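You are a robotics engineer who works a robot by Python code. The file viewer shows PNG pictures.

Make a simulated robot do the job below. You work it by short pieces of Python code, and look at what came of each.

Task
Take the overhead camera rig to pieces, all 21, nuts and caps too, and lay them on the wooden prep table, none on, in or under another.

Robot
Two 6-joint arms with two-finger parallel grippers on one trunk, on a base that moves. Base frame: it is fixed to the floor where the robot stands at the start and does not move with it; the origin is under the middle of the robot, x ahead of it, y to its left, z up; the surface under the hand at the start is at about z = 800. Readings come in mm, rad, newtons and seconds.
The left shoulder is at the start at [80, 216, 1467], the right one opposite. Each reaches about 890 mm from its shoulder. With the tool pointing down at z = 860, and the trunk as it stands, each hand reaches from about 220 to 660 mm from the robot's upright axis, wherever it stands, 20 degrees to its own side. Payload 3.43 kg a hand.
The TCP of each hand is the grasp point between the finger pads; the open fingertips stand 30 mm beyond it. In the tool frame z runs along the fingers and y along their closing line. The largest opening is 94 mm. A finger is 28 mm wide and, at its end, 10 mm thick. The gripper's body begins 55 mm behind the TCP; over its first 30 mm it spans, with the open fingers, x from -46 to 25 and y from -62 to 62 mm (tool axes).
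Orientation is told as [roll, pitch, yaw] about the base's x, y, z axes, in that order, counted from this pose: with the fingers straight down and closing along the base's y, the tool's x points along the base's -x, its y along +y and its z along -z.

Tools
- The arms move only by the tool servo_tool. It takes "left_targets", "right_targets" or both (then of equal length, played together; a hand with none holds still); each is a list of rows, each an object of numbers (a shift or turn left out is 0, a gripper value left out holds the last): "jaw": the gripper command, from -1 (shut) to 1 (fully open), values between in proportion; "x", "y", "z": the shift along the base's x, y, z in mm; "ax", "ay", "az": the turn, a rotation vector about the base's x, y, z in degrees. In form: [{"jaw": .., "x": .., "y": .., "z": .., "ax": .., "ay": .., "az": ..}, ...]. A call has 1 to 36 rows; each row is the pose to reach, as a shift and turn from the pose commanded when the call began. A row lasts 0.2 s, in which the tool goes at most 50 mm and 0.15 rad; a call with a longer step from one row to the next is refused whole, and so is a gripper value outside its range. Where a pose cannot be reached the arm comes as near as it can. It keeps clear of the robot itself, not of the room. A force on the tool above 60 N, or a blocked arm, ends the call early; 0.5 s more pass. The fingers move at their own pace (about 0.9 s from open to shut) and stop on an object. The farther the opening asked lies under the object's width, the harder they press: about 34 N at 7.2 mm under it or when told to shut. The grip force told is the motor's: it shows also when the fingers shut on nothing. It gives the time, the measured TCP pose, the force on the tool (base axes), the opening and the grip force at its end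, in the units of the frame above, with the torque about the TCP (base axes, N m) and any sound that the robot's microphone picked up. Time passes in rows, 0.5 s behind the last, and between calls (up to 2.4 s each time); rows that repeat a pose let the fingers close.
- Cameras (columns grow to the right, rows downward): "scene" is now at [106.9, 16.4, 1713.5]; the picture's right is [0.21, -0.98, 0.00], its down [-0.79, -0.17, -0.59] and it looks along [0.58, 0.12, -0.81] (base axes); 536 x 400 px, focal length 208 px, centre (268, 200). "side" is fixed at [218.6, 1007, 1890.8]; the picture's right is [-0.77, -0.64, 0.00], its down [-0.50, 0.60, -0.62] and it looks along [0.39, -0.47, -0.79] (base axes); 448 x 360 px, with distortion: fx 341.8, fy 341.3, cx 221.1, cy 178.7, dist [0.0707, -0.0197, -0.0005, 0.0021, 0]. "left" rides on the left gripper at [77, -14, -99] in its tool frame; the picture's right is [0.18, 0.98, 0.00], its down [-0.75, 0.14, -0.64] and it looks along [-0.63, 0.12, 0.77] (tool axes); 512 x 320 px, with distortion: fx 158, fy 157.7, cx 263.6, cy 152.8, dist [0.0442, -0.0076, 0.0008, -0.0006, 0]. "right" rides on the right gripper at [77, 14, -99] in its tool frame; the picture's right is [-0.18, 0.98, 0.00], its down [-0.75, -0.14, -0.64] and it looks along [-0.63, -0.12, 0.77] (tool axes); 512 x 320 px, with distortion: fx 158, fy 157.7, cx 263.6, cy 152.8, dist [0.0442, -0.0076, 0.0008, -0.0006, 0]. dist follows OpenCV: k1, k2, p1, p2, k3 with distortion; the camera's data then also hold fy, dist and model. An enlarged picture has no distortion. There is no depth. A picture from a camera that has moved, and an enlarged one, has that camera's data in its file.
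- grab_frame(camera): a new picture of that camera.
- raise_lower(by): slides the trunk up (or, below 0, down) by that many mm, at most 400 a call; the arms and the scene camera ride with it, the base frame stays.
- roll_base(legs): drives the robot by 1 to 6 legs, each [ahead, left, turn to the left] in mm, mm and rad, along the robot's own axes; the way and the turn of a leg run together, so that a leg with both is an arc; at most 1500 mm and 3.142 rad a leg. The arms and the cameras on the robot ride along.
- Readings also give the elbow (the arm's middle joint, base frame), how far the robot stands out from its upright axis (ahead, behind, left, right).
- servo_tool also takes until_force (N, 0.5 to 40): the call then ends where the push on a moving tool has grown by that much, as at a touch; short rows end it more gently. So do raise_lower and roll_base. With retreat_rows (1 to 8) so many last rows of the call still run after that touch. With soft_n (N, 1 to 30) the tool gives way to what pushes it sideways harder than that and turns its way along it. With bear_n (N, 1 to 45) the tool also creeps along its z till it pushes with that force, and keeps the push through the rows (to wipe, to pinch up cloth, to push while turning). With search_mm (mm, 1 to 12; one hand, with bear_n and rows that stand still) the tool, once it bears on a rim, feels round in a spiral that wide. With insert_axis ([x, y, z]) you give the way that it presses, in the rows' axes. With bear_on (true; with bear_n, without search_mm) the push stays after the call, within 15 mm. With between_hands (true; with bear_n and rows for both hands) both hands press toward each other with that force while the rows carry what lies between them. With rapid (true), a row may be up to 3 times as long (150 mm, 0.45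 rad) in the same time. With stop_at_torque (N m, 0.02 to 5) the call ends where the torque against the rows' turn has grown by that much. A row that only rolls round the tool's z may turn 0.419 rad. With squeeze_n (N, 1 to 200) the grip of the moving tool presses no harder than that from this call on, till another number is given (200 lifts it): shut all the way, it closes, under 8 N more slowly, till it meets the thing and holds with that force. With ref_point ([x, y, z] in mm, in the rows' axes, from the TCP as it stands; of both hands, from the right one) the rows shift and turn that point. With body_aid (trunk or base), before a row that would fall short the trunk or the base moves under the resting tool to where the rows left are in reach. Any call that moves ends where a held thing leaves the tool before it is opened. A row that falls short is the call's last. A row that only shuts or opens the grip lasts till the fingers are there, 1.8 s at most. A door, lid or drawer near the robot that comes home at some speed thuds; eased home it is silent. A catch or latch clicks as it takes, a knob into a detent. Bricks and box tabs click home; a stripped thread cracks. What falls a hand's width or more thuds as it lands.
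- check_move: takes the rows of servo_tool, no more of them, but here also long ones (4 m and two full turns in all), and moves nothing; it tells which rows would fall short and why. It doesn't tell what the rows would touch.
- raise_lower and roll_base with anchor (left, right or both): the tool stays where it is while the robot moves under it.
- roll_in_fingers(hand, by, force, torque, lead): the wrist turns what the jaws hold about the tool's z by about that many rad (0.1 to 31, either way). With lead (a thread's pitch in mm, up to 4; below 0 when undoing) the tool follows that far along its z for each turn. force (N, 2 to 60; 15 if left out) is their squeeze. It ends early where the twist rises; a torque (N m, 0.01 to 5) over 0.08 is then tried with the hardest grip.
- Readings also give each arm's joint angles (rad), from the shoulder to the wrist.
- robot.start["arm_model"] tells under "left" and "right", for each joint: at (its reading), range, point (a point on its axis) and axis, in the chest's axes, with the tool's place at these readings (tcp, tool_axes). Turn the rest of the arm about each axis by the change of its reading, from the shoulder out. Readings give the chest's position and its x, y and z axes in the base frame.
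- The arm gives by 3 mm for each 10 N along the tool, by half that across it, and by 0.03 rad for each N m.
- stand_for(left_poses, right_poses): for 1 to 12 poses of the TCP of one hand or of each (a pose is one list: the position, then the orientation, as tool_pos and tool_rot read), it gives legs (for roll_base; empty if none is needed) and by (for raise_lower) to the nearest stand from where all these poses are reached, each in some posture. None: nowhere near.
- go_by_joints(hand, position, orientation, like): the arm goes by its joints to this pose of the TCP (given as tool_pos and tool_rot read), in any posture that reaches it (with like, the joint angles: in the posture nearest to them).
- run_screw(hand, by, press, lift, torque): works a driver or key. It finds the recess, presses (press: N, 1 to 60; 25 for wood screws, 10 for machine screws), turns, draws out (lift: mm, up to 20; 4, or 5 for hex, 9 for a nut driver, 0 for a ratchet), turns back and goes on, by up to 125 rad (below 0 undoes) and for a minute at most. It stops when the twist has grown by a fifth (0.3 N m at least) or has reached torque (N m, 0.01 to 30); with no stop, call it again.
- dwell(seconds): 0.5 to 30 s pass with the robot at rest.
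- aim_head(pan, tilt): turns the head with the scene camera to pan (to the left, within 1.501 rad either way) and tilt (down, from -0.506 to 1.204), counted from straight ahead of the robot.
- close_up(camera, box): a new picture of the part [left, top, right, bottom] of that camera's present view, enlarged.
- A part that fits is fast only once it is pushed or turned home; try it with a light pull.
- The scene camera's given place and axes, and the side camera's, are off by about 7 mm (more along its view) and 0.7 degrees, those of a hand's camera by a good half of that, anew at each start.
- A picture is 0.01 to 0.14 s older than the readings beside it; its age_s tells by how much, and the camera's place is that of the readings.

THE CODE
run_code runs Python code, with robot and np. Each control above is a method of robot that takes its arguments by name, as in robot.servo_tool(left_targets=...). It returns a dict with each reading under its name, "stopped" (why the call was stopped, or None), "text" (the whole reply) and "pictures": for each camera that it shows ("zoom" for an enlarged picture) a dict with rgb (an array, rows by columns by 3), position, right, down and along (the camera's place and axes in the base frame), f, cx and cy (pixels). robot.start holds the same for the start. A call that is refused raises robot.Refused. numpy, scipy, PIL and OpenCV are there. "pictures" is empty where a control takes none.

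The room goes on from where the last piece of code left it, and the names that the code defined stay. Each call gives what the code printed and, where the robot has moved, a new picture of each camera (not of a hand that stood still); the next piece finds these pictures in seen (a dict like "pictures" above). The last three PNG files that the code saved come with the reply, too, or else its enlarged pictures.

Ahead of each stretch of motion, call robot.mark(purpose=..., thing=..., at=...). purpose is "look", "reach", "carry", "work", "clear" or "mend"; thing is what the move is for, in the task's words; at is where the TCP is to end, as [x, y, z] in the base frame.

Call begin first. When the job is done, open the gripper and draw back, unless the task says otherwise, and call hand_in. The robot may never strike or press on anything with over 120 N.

Request:
begin()

```text
The code runs in /workdir/runs/start0.
t: 0.0
left_tool_pos: [414.2, 397.1, 1000.4]
left_tool_rot: [0.001, 0.0, -0.001]
left_wrist_force: [0.5, 0.2, -0.4]
left_wrist_torque: [0.02, 0.02, 0.04]
left_gripper_width: 93.8
left_grip_force: 0.0
left_joint angles: [0.499, 0.106, 0.0, 1.88, 0.0, -1.986, -0.499]
left_elbow: [146.5, 251.9, 1114.0]
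right_tool_pos: [459.3, -29.4, 999.5]
right_tool_rot: [0.001, 0.0, -0.001]
right_wrist_force: [0.0, -0.2, 0.3]
right_wrist_torque: [-0.02, -0.01, 0.0]
right_gripper_width: 93.6
right_grip_force: 0.1
right_joint angles: [-0.457, 0.218, 0.0, 1.733, 0.0, -1.951, 0.457]
right_elbow: [182.1, -164.5, 1119.2]
trunk travel left (down, up): [-798.0, 42.0]
robot x, y, heading: [-1.8, -0.2, 0.002]
stands out: [511.0, 332.0, 460.0, 309.0]
chest position: [-0.2, -0.2, 1466.4]
chest axes: [[1.0, 0.0, -0.0002], [0.0, 1.0, -0.0001], [0.0002, 0.0001, 1.0]]
head pan, tilt: [0.209, 0.939]
at 0 s; pictures: scene, right, left, side
```

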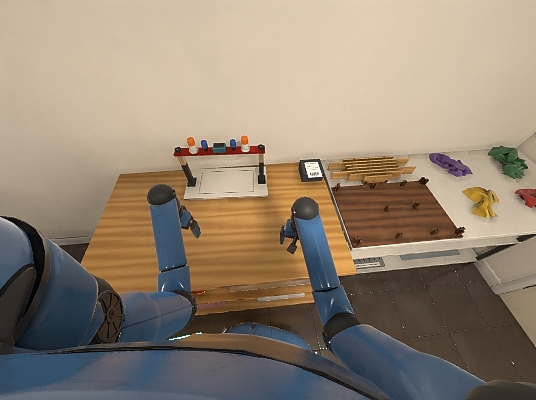

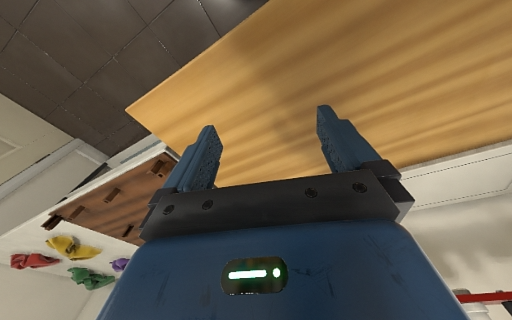

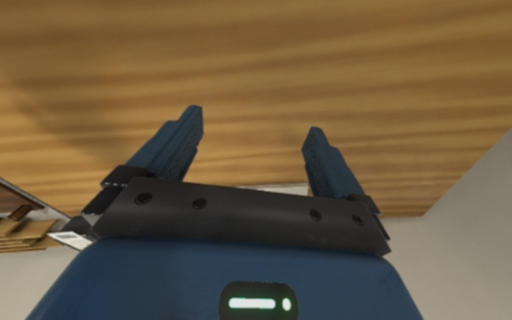

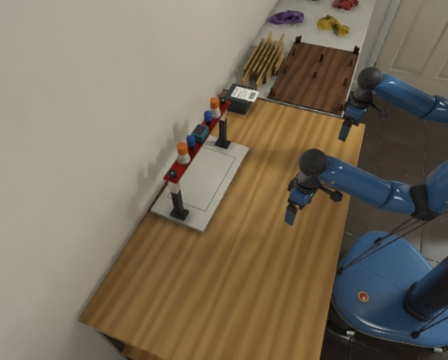

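```python
r=robot.close_up(camera="scene", box=[165,120,285,210])
z1=r['pictures']['zoom']
print({k:(v if k!='rgb' else v.shape) for k,v in z1.items()})
r=robot.close_up(camera="side", box=[130,80,280,240])
z2=r['pictures']['zoom']
print({k:(v if k!='rgb' else v.shape) for k,v in z2.items()})
print(robot.start.keys())
print(robot.start['arm_model'])
```

```text
{'position': array([ 106.9,   16.4, 1713.5]), 'right': array([ 0.2077, -0.9782,  0.    ]), 'down': array([-0.789 , -0.1675, -0.5911]), 'along': array([ 0.5782,  0.1227, -0.8066]), 'f': 925.9, 'cx': 459.1, 'cy': 355.6, 'age_s': 0.024, 'rgb': (400, 536, 3)}
{'position': array([ 218.6, 1007. , 1890.8]), 'right': array([-0.7691, -0.6392,  0.    ]), 'down': array([-0.5028,  0.605 , -0.6174]), 'along': array([ 0.3946, -0.4748, -0.7867]), 'f': 767.9, 'cx': 259.9, 'cy': 220.6, 'age_s': 0.024, 'rgb': (358, 448, 3)}
dict_keys(['stopped', 'text', 't', 'left_tool_pos', 'left_tool_rot', 'left_wrist_force', 'left_wrist_torque', 'left_gripper_width', 'left_grip_force', 'left_joint angles', 'left_elbow', 'right_tool_pos', 'right_tool_rot', 'right_wrist_force', 'right_wrist_torque', 'right_gripper_width', 'right_grip_force', 'right_joint angles', 'right_elbow', 'trunk travel left (down, up)', 'robot x, y, heading', 'stands out', 'chest position', 'chest axes', 'head pan, tilt', 'pictures', 'arm_model'])
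{'left': {'at': [0.49916, 0.10699, 0.0, 1.87972, 0.0, -1.98671, -0.49916], 'range': [[-1.8675, 1.8675], [-1.15192, 2.16421], [0.0, 0.0], [0.03491, 2.56563], [-2.86234, 2.86234], [-2.00713, 2.00713], [-3.00197, 3.00197]], 'point': [[79.7, 215.5, 102.1], [79.7, 215.5, 0.2], [89.9, 221.1, -107.9], [146.1, 251.7, -356.2], [240.8, 303.3, -348.9], [414.2, 397.9, -261.6], [414.2, 397.9, -331.6]], 'axis': [[-0.0002, -0.0001, 1.0], [0.4786, -0.878, 0.0], [0.0, 0.0, 0.0], [0.4786, -0.878, 0.0], [-0.8031, -0.4378, -0.4042], [0.4787, -0.878, 0.0], [-0.0002, -0.0001, 1.0]], 'slides': [False, False, False, False, False, False, False], 'tcp': [414.3, 397.9, -466.6], 'tool_axes': [[-1.0, 0.0, -0.0002], [0.0, 1.0, 0.0001], [0.0002, 0.0001, -1.0]]}, 'right': {'at': [-0.45728, 0.21869, 0.0, 1.73329, 0.0, -1.95198, 0.45728], 'range': [[-1.8675, 1.8675], [-1.15192, 2.16421], [0.0, 0.0], [0.03491, 2.56563], [-2.86234, 2.86234], [-2.00713, 2.00713], [-3.00197, 3.00197]], 'point': [[79.7, -215.7, 102.1], [79.7, -215.7, 0.2], [100.9, -205.3, -105.9], [182.8, -165.0, -345.5], [279.8, -117.3, -342.1], [459.6, -28.8, -261.7], [459.6, -28.8, -331.7]], 'axis': [[0.0002, 0.0001, -1.0], [0.4415, -0.8973, 0.0], [0.0, 0.0, 0.0], [0.4415, -0.8973, 0.0], [0.8328, 0.4098, 0.3722], [0.4415, -0.8973, 0.0001], [0.0002, 0.0, -1.0]], 'slides': [False, False, False, False, False, False, False], 'tcp': [459.6, -28.8, -466.7], 'tool_axes': [[-1.0, 0.0, -0.0002], [0.0, 1.0, 0.0], [0.0002, 0.0, -1.0]]}}
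at 0 s; pictures: 002_zoom.png, 003_zoom.png
```

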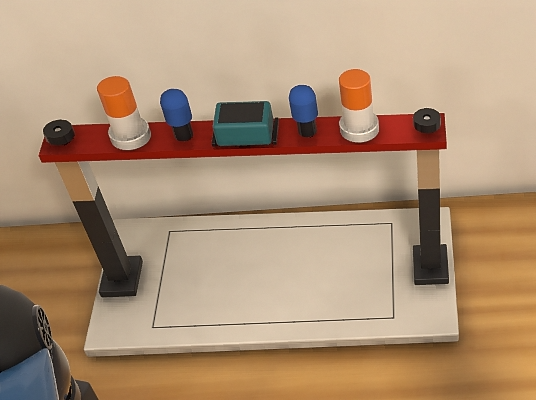

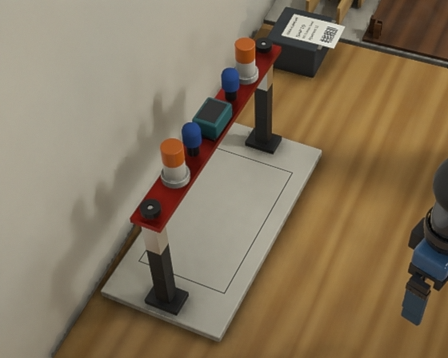

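```python
from PIL import Image
import cv2
def save(img,name,s=1):
    im=Image.fromarray(np.asarray(img).astype(np.uint8))
    if s!=1: im=im.resize((int(im.width*s),int(im.height*s)),Image.LANCZOS)
    im.save(name)
Z={}
def zoom(cam,box,name=None,s=2):
    r=robot.close_up(camera=cam,box=box); z=r['pictures']['zoom']
    if name:
        Z[name]=z; save(z['rgb'],name+'.png',s)
    return z
zoom('scene',[168,128,218,168],'a');
zoom('scene',[200,128,250,168],'b');
zoom('scene',[228,128,278,168],'c');
```

```text
at 0 s; pictures: a.png, b.png, c.png
```

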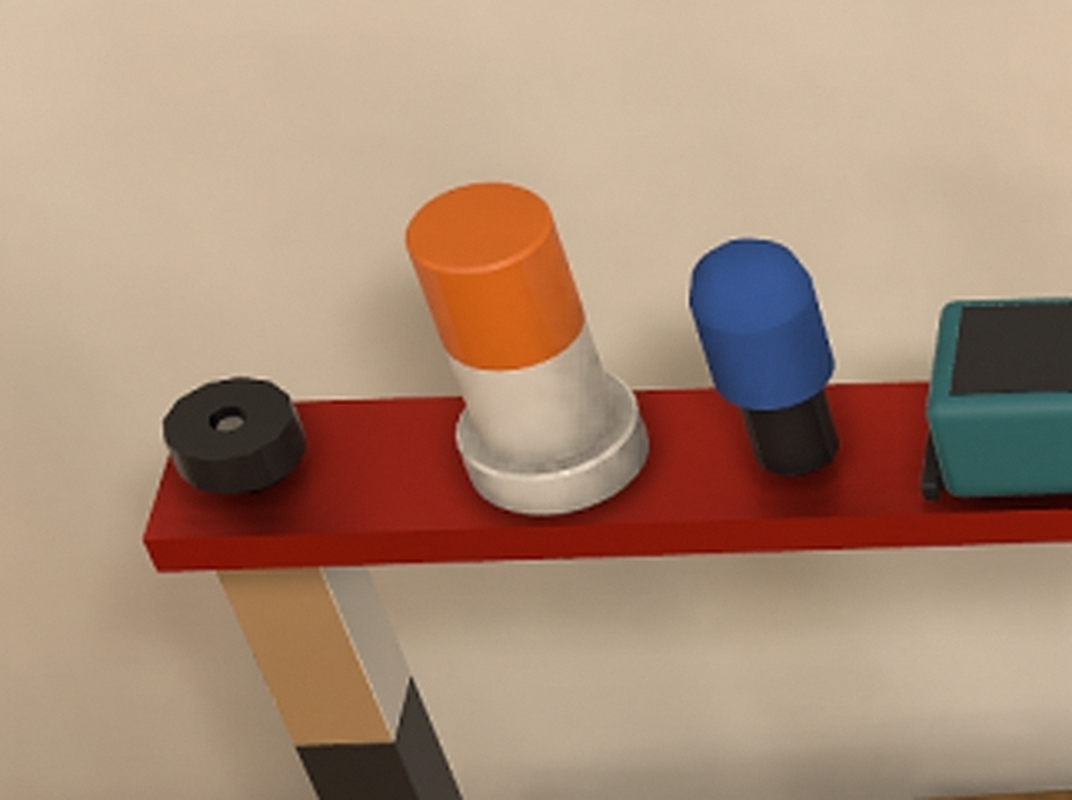

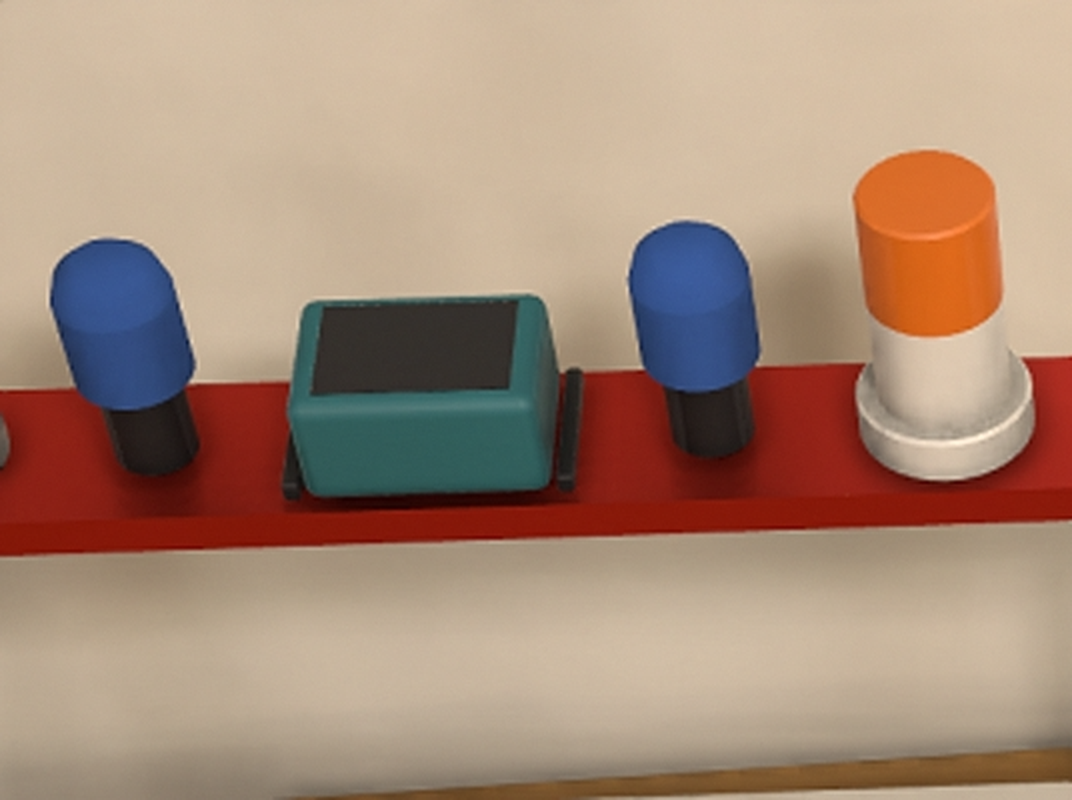

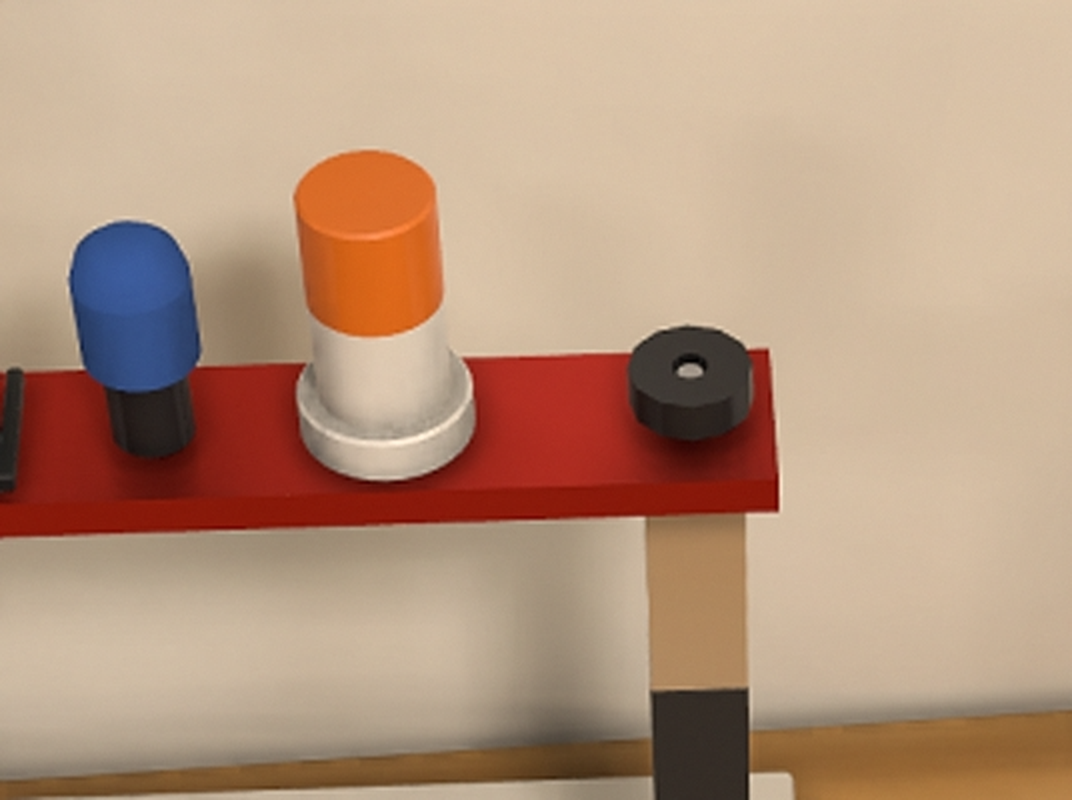

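```python
zoom('side',[150,135,215,190],'d');
zoom('side',[180,90,245,150],'e');
zoom('side',[145,170,215,230],'f');
```

```text
at 0 s; pictures: d.png, e.png, f.png
```

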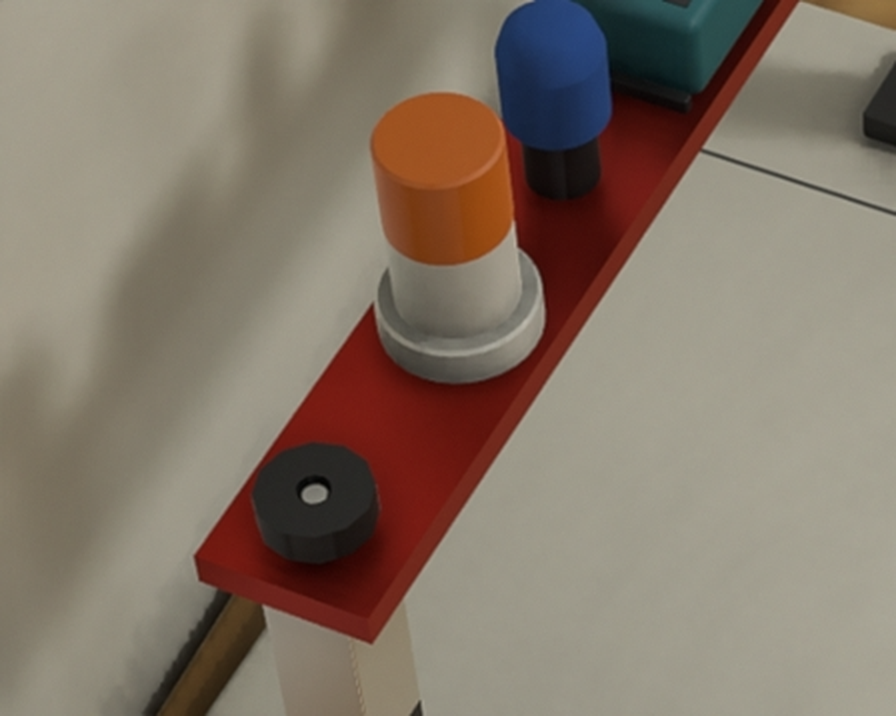

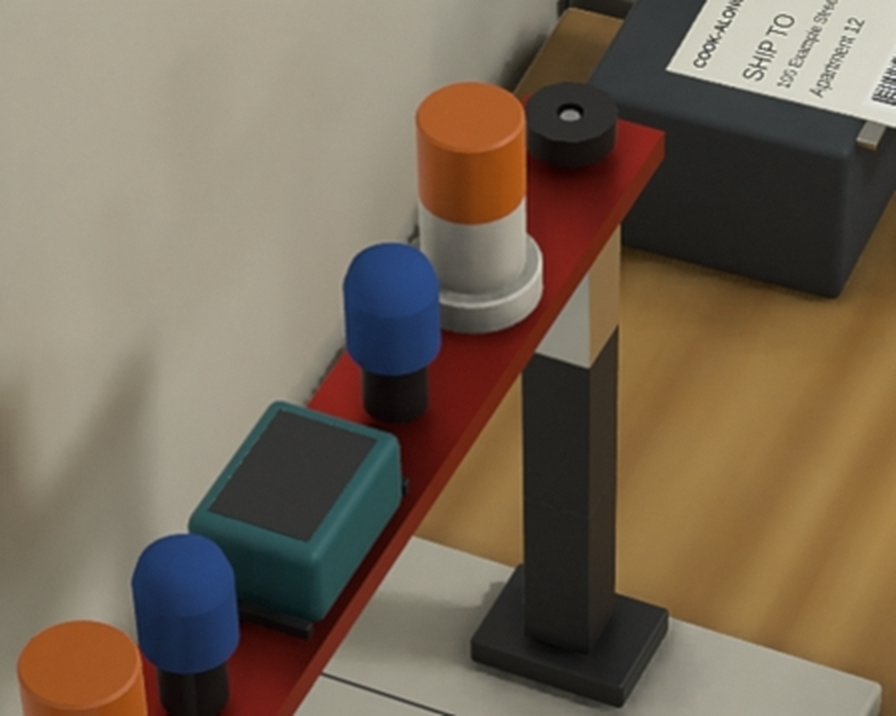

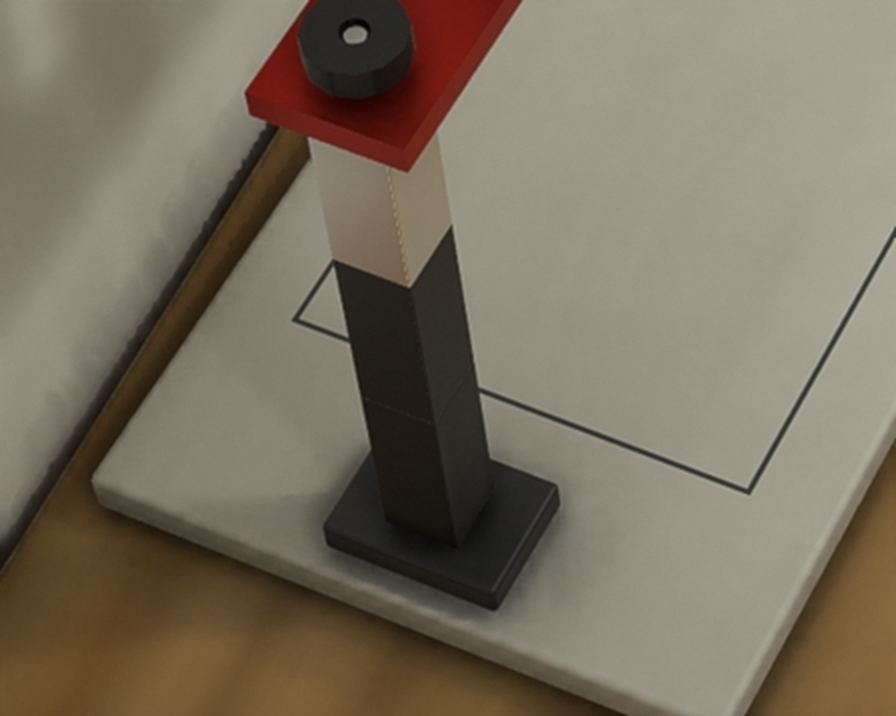

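```python
np.set_printoptions(precision=1,suppress=True,linewidth=160)
def ray(p,u,v):
    x=(u-p['cx'])/p['f']; y=(v-p['cy'])/p.get('fy',p['f'])
    if 'dist' in p and p['dist'] is not None:
        K=np.array([[p['f'],0,p['cx']],[0,p.get('fy',p['f']),p['cy']],[0,0,1]])
        x,y=cv2.undistortPoints(np.array([[[u,v]]],float),K,np.array(p['dist'],float))[0,0]
    d=np.array(p['along'])+x*np.array(p['right'])+y*np.array(p['down'])
    return np.array(p['position'],float),d/np.linalg.norm(d)
def R2(name,u,v,s=2): return ray(Z[name],(u+.5)/s-.5,(v+.5)/s-.5)
def tri(*rays):
    A=np.zeros((3,3));b=np.zeros(3)
    for o,d in rays:
        M=np.eye(3)-np.outer(d,d);A+=M;b+=M@o
    P=np.linalg.solve(A,b)
    e=[np.linalg.norm(np.cross(P-o,d)) for o,d in rays]
    return P,np.array(e)
def atz(r,z):
    o,d=r; return o+d*(z-o[2])/d[2]
def proj(p,P):
    q=np.array(P,float)-p['position']
    x=q@p['right']/(q@p['along']); y=q@p['down']/(q@p['along'])
    if 'dist' in p and p['dist'] is not None:
        k1,k2,p1,p2,k3=p['dist']; r2=x*x+y*y; k=1+k1*r2+k2*r2*r2+k3*r2**3
        x,y=x*k+2*p1*x*y+p2*(r2+2*x*x), y*k+p1*(r2+2*y*y)+2*p2*x*y
    return np.array([p['cx']+p['f']*x,p['cy']+p.get('fy',p['f'])*y])
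print('nutL top',tri(R2('a',228,418),R2('d',314,489)))
print('nutR top',tri(R2('c',689,365),R2('e',571,110)))
print('capL top',tri(R2('a',479,227),R2('d',438,139)))
print('capR top',tri(R2('c',366,194),R2('e',471,117)))
print('beam FL top',tri(R2('a',145,540),R2('d',370,616)))
print('beam FL bot',tri(R2('a',158,571),R2('d',373,643)))
print('beam FR top',tri(R2('c',779,478),R2('e',664,132)))
print('cam top FL',tri(R2('b',312,395),R2('e',307,540)))
print('cam top FR',tri(R2('b',510,389),R2('e',378,441)))
print('cam top BL',tri(R2('b',322,307),R2('e',208,509)))
print('cam top BR',tri(R2('b',517,301),R2('e',280,409)))
print('sleeve R inner front',tri(R2('c',652,691),R2('e',590,366)))
print('sleeve L outer front',tri(R2('a',296,747),R2('f',411,287)))
zoom('scene',[178,160,228,202],'g');
zoom('scene',[232,160,282,202],'h');
zoom('side',[195,125,260,185],'i');
```

```text
nutL top (array([ 766. ,  587.9, 1069.8]), array([3., 3.]))
nutR top (array([ 870.1,  214.6, 1067.1]), array([1.5, 1.5]))
capL top (array([ 785.8,  517.8, 1120.2]), array([2.8, 2.8]))
capR top (array([ 851.2,  284. , 1118. ]), array([2.2, 2.2]))
beam FL top (array([ 737.5,  599.9, 1055.5]), array([2.7, 2.7]))
beam FL bot (array([ 737.4,  600.5, 1045.8]), array([2.9, 2.9]))
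beam FR top (array([ 852.9,  189.2, 1051.6]), array([1.6, 1.6]))
cam top FL (array([ 797.4,  418.7, 1081.3]), array([2., 2.]))
cam top FR (array([ 809.4,  375.2, 1080.5]), array([2.3, 2.3]))
cam top BL (array([ 827. ,  427.3, 1081.6]), array([2.2, 2.2]))
cam top BR (array([ 839.2,  383.7, 1081.1]), array([2.2, 2.2]))
sleeve R inner front (array([854.4, 223.2, 975.4]), array([1.3, 1.3]))
sleeve L outer front (array([750.1, 596.4, 978.1]), array([2.7, 2.7]))
at 0 s; pictures: g.png, h.png, i.png
```

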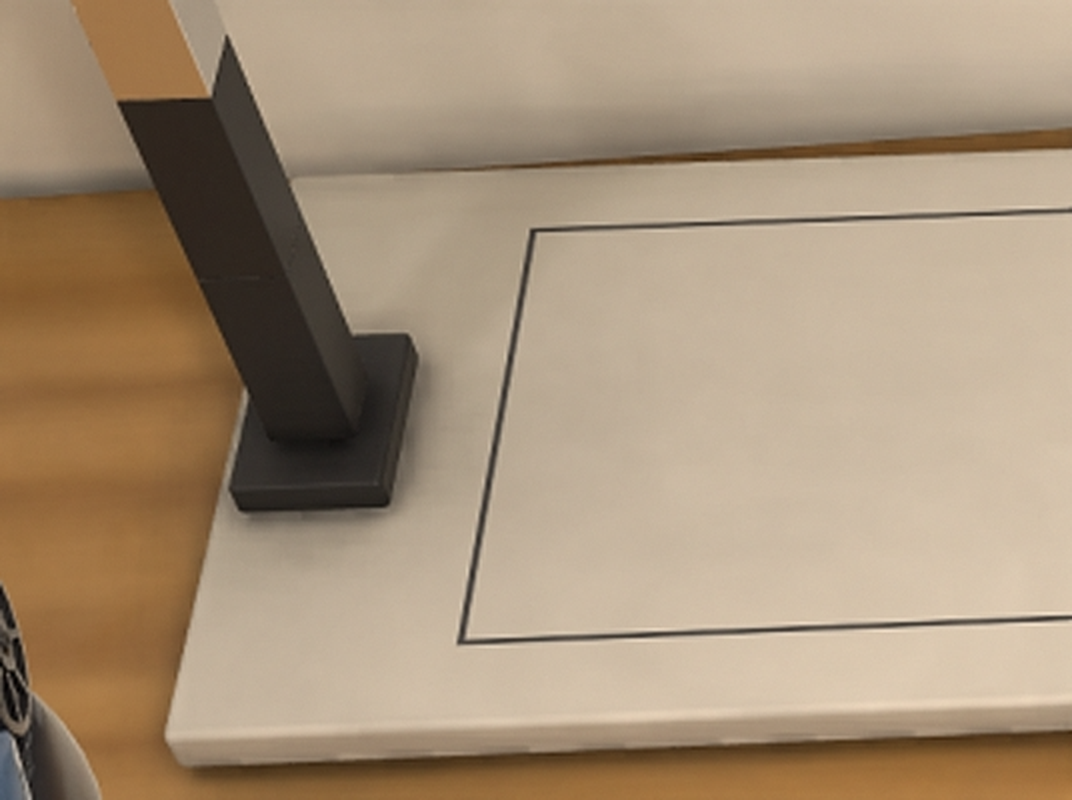

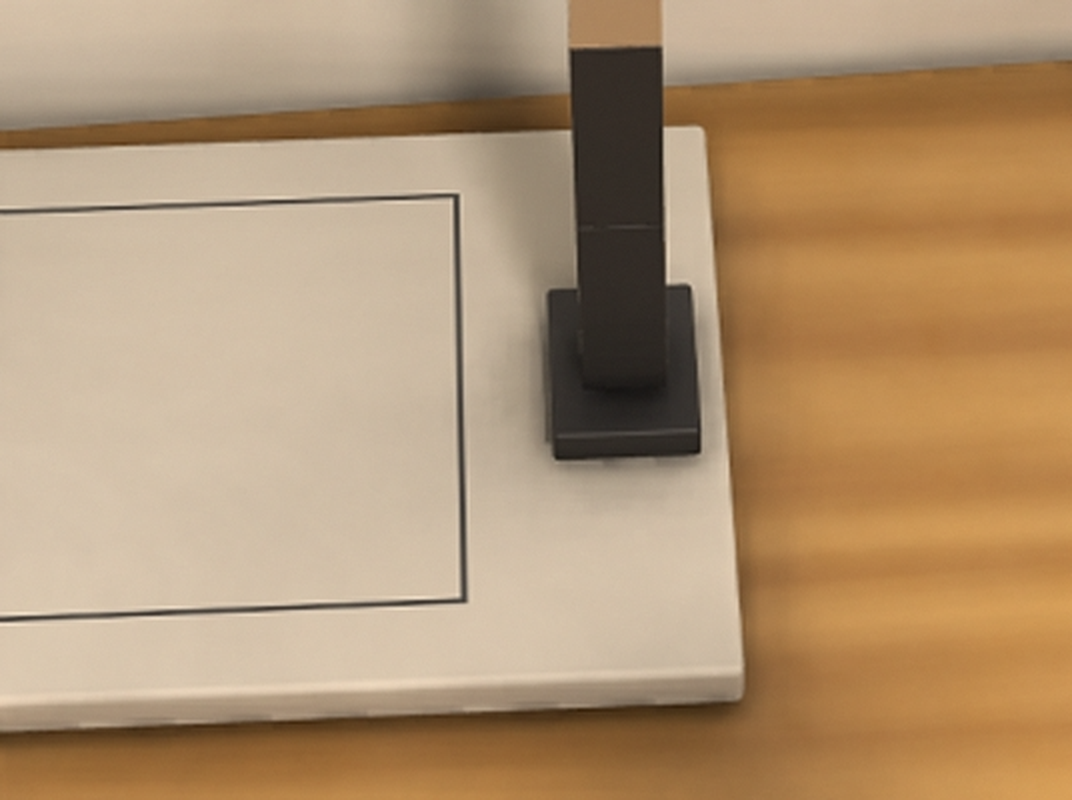

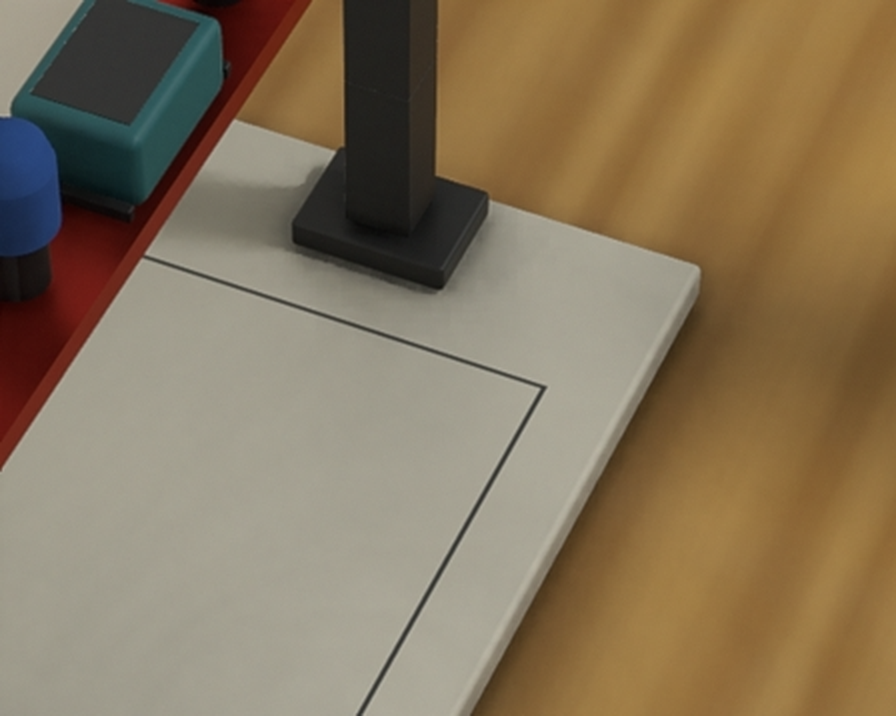

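```python
print('line FL',tri(R2('g',461,642),R2('f',749,491)))
print('line BL',tri(R2('g',532,231),R2('f',295,320)))
print('line FR',tri(R2('h',465,600),R2('i',545,387)))
print('line BR',atz(R2('h',457,195),815))
print('board FR',tri(R2('h',742,668),R2('i',698,267)))
print('board BL',tri(R2('g',292,178),R2('f',95,482)))
print('footL FL top',tri(R2('g',231,487),R2('f',494,590)))
print('footL FR top',tri(R2('g',386,484),R2('f',559,487)))
print('footR FL top',tri(R2('h',554,435),R2('i',442,271)))
print('footR FL bot',tri(R2('h',556,459),R2('i',441,289)))
print('footR FR top',tri(R2('h',699,430),R2('i',489,195)))
print('footR BL top',tri(R2('h',548,291),R2('i',293,224)))
print('seamR FL',tri(R2('h',578,229),R2('i',410,100)))
print('botR FL',tri(R2('h',583,385),R2('i',410,232)))
print('seamL FL',tri(R2('g',199,280),R2('f',434,422)))
print('botL FL',tri(R2('g',269,439),R2('f',455,544)))
S=robot.start['pictures']
for k in S: print(k,{a:b for a,b in S[k].items() if a!='rgb'})
save(S['scene']['rgb'],'s.png',2); save(S['side']['rgb'],'t.png',2.5)
for uv in [(120,174),(321,160),(356,274),(83,262),(200,290),(300,278)]:
    print(uv,atz(ray(S['scene'],*uv),800))
for uv in [(80,321),(366,123),(324,359),(185,359)]:
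    print(uv,atz(ray(S['side'],*uv),800))
```

```text
line FL (array([700. , 520.5, 832.8]), array([2.2, 2.2]))
line BL (array([854.1, 563.4, 831.4]), array([2.5, 2.5]))
line FR (array([778. , 241. , 829.9]), array([1.5, 1.5]))
line BR [948.  287.6 815. ]
board FR (array([772.6, 159.3, 827.3]), array([1.3, 1.3]))
board BL (array([859.6, 645.2, 830.4]), array([3.4, 3.4]))
footL FL top (array([730.6, 600.5, 844.4]), array([2.6, 2.6]))
footL FR top (array([742.8, 559.7, 840.9]), array([3.1, 3.1]))
footR FL top (array([834.6, 228.4, 840. ]), array([1.7, 1.7]))
footR FL bot (array([834.9, 228.1, 829.8]), array([1.2, 1.2]))
footR FR top (array([845.9, 187.9, 839. ]), array([1.8, 1.8]))
footR BL top (array([890.5, 243.8, 839. ]), array([1.6, 1.6]))
seamR FL (array([853.8, 223.4, 907.5]), array([1.4, 1.4]))
botR FL (array([852.8, 223.8, 843.5]), array([1.3, 1.3]))
seamL FL (array([750.2, 596.5, 910.9]), array([2.4, 2.4]))
botL FL (array([749.6, 596.9, 845.5]), array([2., 2.]))
scene {'position': array([ 106.9,   16.4, 1713.5]), 'right': array([ 0.2, -1. ,  0. ]), 'down': array([-0.8, -0.2, -0.6]), 'along': array([ 0.6,  0.1, -0.8]), 'f': 208.3, 'cx': 268.0, 'cy': 200.0, 'age_s': 0.024}
right {'position': array([ 382.9,  -15.7, 1098.9]), 'right': array([ 0.2,  1. , -0. ]), 'down': array([ 0.8, -0.1,  0.6]), 'along': array([ 0.6, -0.1, -0.8]), 'f': 158.0, 'cx': 263.6, 'cy': 152.8, 'fy': 157.7, 'dist': array([ 0., -0.,  0., -0.,  0.]), 'model': 'radial', 'age_s': 0.038}
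left {'position': array([ 337.6,  384.4, 1099.5]), 'right': array([-0.2,  1. , -0. ]), 'down': array([0.8, 0.1, 0.6]), 'along': array([ 0.6,  0.1, -0.8]), 'f': 158.0, 'cx': 263.6, 'cy': 152.8, 'fy': 157.7, 'dist': array([ 0., -0.,  0., -0.,  0.]), 'model': 'radial', 'age_s': 0.034}
side {'position': array([ 218.6, 1007. , 1890.8]), 'right': array([-0.8, -0.6,  0. ]), 'down': array([-0.5,  0.6, -0.6]), 'along': array([ 0.4, -0.5, -0.8]), 'f': 341.8, 'cx': 221.1, 'cy': 178.7, 'fy': 341.3, 'dist': array([ 0.1, -0. , -0. ,  0. ,  0. ]), 'model': 'radial', 'age_s': 0.024}
(120, 174) [ 766.5 1061.8  800. ]
(321, 160) [1138.3 -107.5  800. ]
(356, 274) [ 453.4 -298.2  800. ]
(83, 262) [254.6 891.9 800. ]
(200, 290) [252.7 334.4 800. ]
(300, 278) [386.5 -63.8 800. ]
(80, 321) [ 744.3 1040.7  800. ]
(366, 123) [ 463.8 -323.6  800. ]
(324, 359) [129.  661.7 800. ]
(185, 359) [429.1 914.6 800. ]
at 0 s; pictures: s.png, t.png
```

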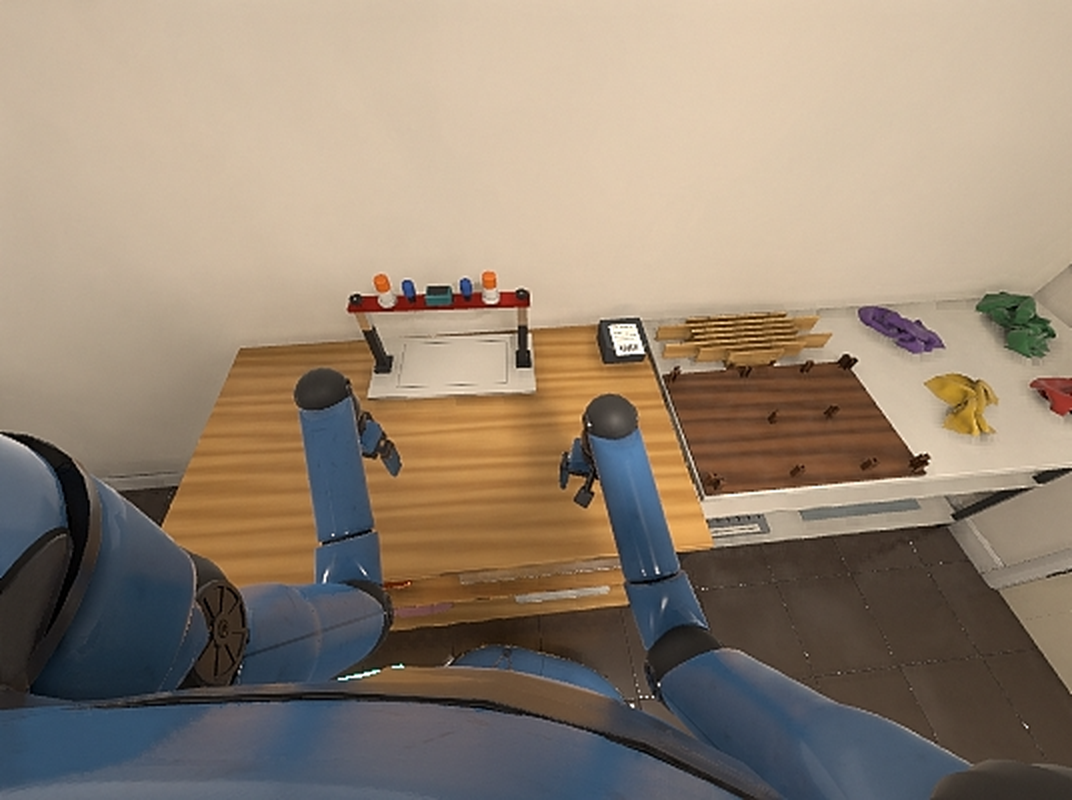

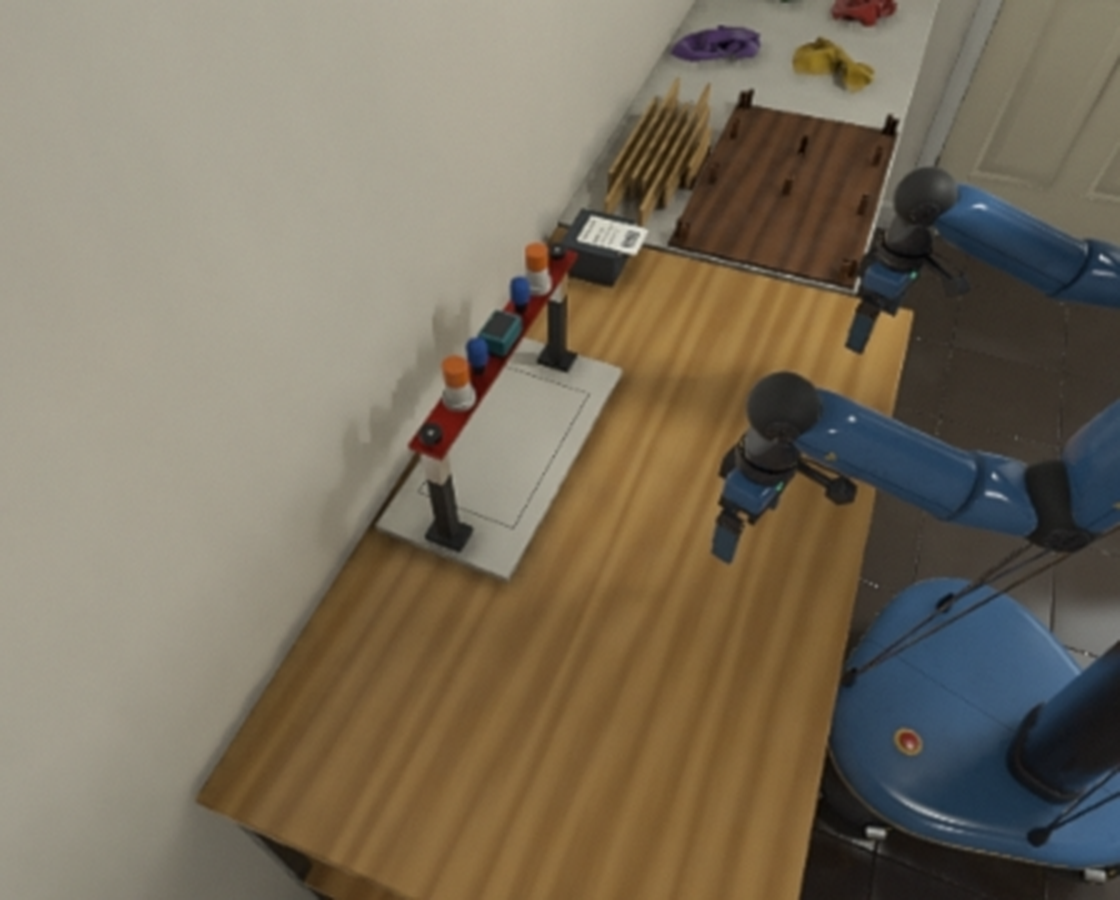

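```python
zoom('scene',[180,250,340,370],'j');
zoom('side',[300,210,448,360],'k');
zoom('side',[60,270,180,360],'l');
```

```text
at 0 s; pictures: j.png, k.png, l.png
```

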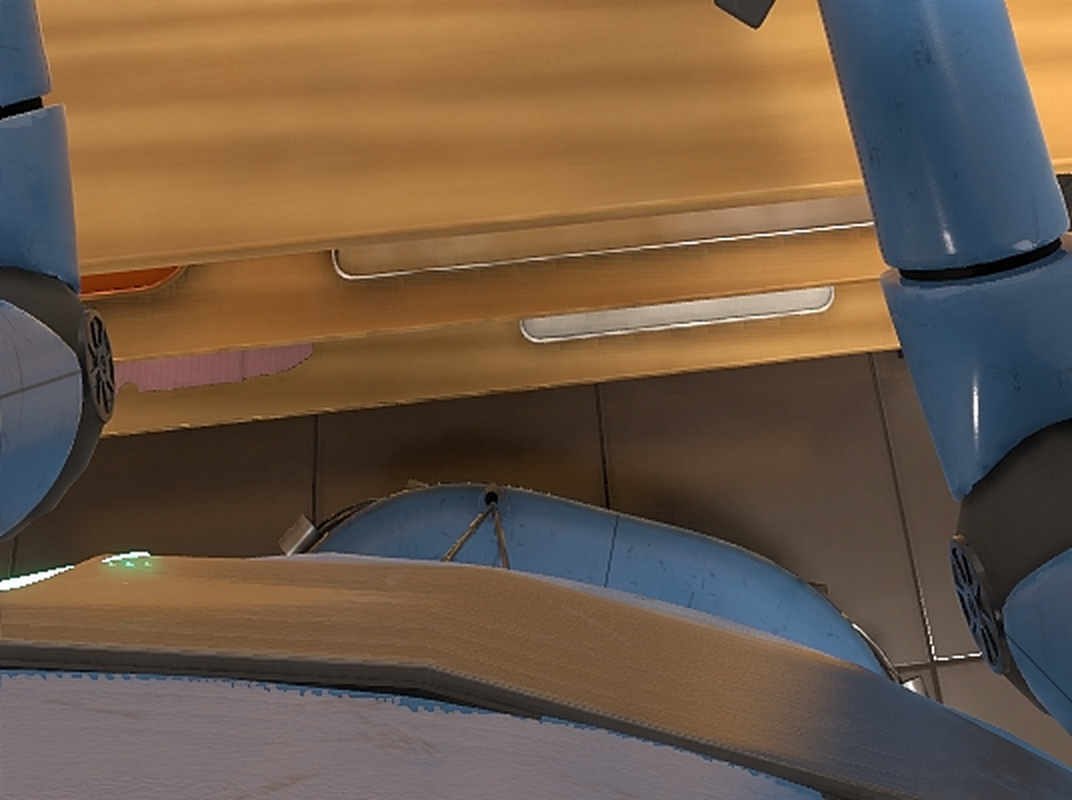

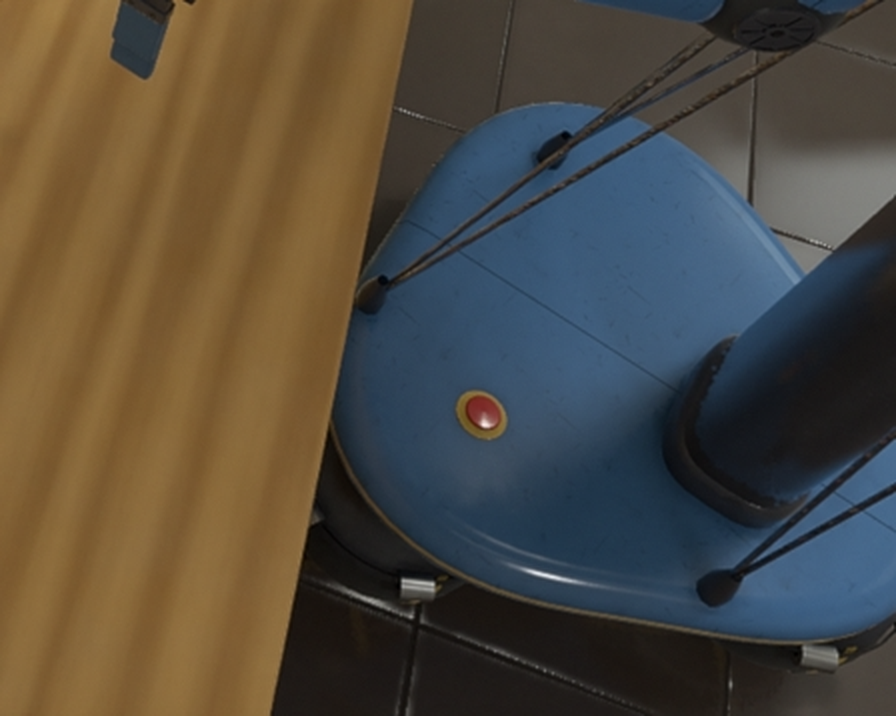

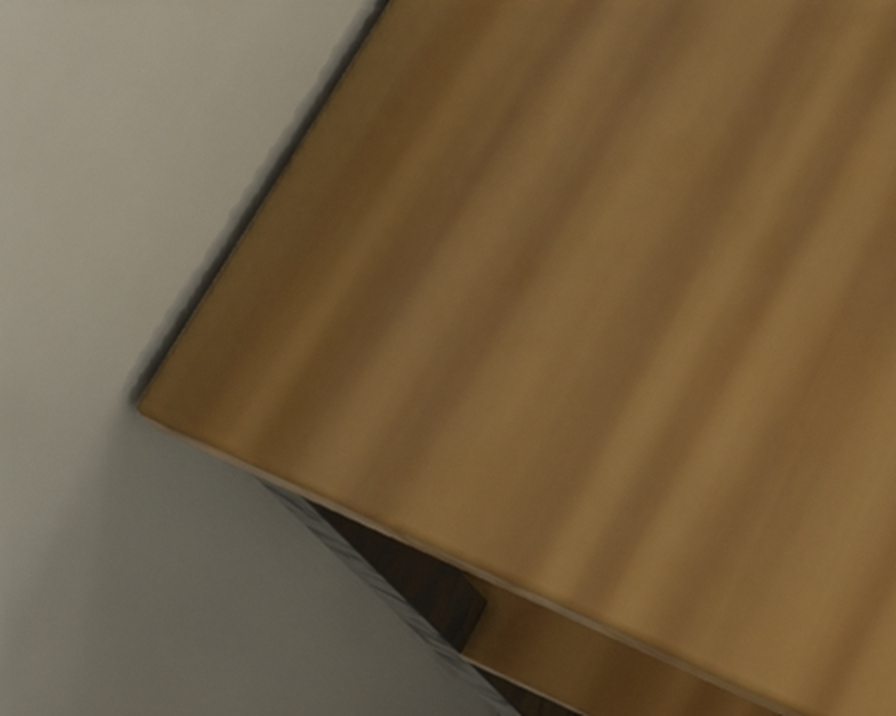

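```python
print('anchor',tri(R2('j',491,497),R2('k',382,281)))
print('clip',tri(R2('j',298,530),R2('k',316,516)))
print('seam',tri(R2('j',618,514),R2('k',404,219)))
for z in (100,150,200,250):
    print(z,[atz(R2('j',*uv),z)[:2] for uv in [(298,520),(415,481),(470,484),(618,511),(760,555),(824,585),(918,682)]])
    print(z,[atz(R2('k',*uv),z)[:2] for uv in [(415,592),(820,660)]])
th=np.radians(18.8); n=np.array([np.cos(th),np.sin(th),0])
for z in (100,150,200,250,300):
    print(z,[atz(R2('j',*uv),z)@n for uv in [(105,437),(900,350)]])
for z in (400,450,500,550):
    print(z,[atz(R2('j',*uv),z)@n for uv in [(115,361),(880,280)]])
for z in (800,815):
    print(z,[atz(R2('j',*uv),z)@n for uv in [(82,274),(862,191)]])
zoom('scene',[335,255,375,285],'m');
zoom('side',[335,100,385,145],'n');
zoom('scene',[100,160,140,190],'o');
for P in [(766,588,1085),(870,214,1085),(786,518,1150),(851,284,1150)]:
    print(P,'L',robot.stand_for(left_poses=[list(P)+[0,0,0.27]]))
    print(P,'R',robot.stand_for(right_poses=[list(P)+[0,0,0.27]]))
```

```text
anchor (array([215.2, 125.1, 347.3]), array([0., 0.]))
clip (array([156.5, 305.3, 205.7]), array([7.4, 7.4]))
seam (array([230. ,  17.4, 292.6]), array([0.2, 0.2]))
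100 [array([175.9, 327.4]), array([232.4, 223.1]), array([241.3, 168.2]), array([249.4,  18. ]), array([ 242. , -125.5]), array([ 230.5, -189.6]), array([ 172.9, -284.3])]
100 [array([ 30.7, 264.6]), array([-307.5,   66.1])]
150 [array([173.7, 317.8]), array([228.5, 216.7]), array([237.2, 163.5]), array([245. ,  17.9]), array([ 237.9, -121.1]), array([ 226.7, -183.3]), array([ 170.9, -275. ])]
150 [array([ 35.9, 285.3]), array([-292.8,   92.4])]
200 [array([171.6, 308.1]), array([224.6, 210.3]), array([233. , 158.8]), array([240.6,  17.9]), array([ 233.7, -116.7]), array([ 222.9, -176.9]), array([ 168.8, -265.6])]
200 [array([ 41.2, 306.1]), array([-278.1,  118.6])]
250 [array([169.5, 298.5]), array([220.7, 203.9]), array([228.8, 154.1]), array([236.2,  17.8]), array([ 229.5, -112.3]), array([ 219. , -170.5]), array([ 166.8, -256.3])]
250 [array([ 46.4, 326.8]), array([-263.4,  144.9])]
100 [np.float64(368.68743592360477), np.float64(351.4606875191138)]
150 [np.float64(360.5620726569343), np.float64(343.8691559352599)]
200 [np.float64(352.4367093902638), np.float64(336.2776243514061)]
250 [np.float64(344.3113461235933), np.float64(328.68609276755217)]
300 [np.float64(336.18598285692286), np.float64(321.0945611836982)]
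400 [np.float64(377.42475352720317), np.float64(363.2510722857657)]
450 [np.float64(367.1109815356137), np.float64(353.47683897866193)]
500 [np.float64(356.7972095440242), np.float64(343.70260567155805)]
550 [np.float64(346.4834375524348), np.float64(333.9283723644543)]
800 [np.float64(346.922048691732), np.float64(338.5288202222078)]
815 [np.float64(342.9739356312462), np.float64(334.7185270052282)]
(766, 588, 1085) L {'stopped': None, 'text': 'legs: None\nby: None', 'legs': None, 'by': None, 'pictures': {}}
(766, 588, 1085) R {'stopped': None, 'text': 'legs: None\nby: None', 'legs': None, 'by': None, 'pictures': {}}
(870, 214, 1085) L {'stopped': None, 'text': 'legs: None\nby: None', 'legs': None, 'by': None, 'pictures': {}}
(870, 214, 1085) R {'stopped': None, 'text': 'legs: None\nby: None', 'legs': None, 'by': None, 'pictures': {}}
(786, 518, 1150) L {'stopped': None, 'text': 'legs: None\nby: None', 'legs': None, 'by': None, 'pictures': {}}
(786, 518, 1150) R {'stopped': None, 'text': 'legs: None\nby: None', 'legs': None, 'by': None, 'pictures': {}}
(851, 284, 1150) L {'stopped': None, 'text': 'legs: None\nby: None', 'legs': None, 'by': None, 'pictures': {}}
(851, 284, 1150) R {'stopped': None, 'text': 'legs: None\nby: None', 'legs': None, 'by': None, 'pictures': {}}
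at 0 s; pictures: scene, side, m.png, n.png, o.png
```

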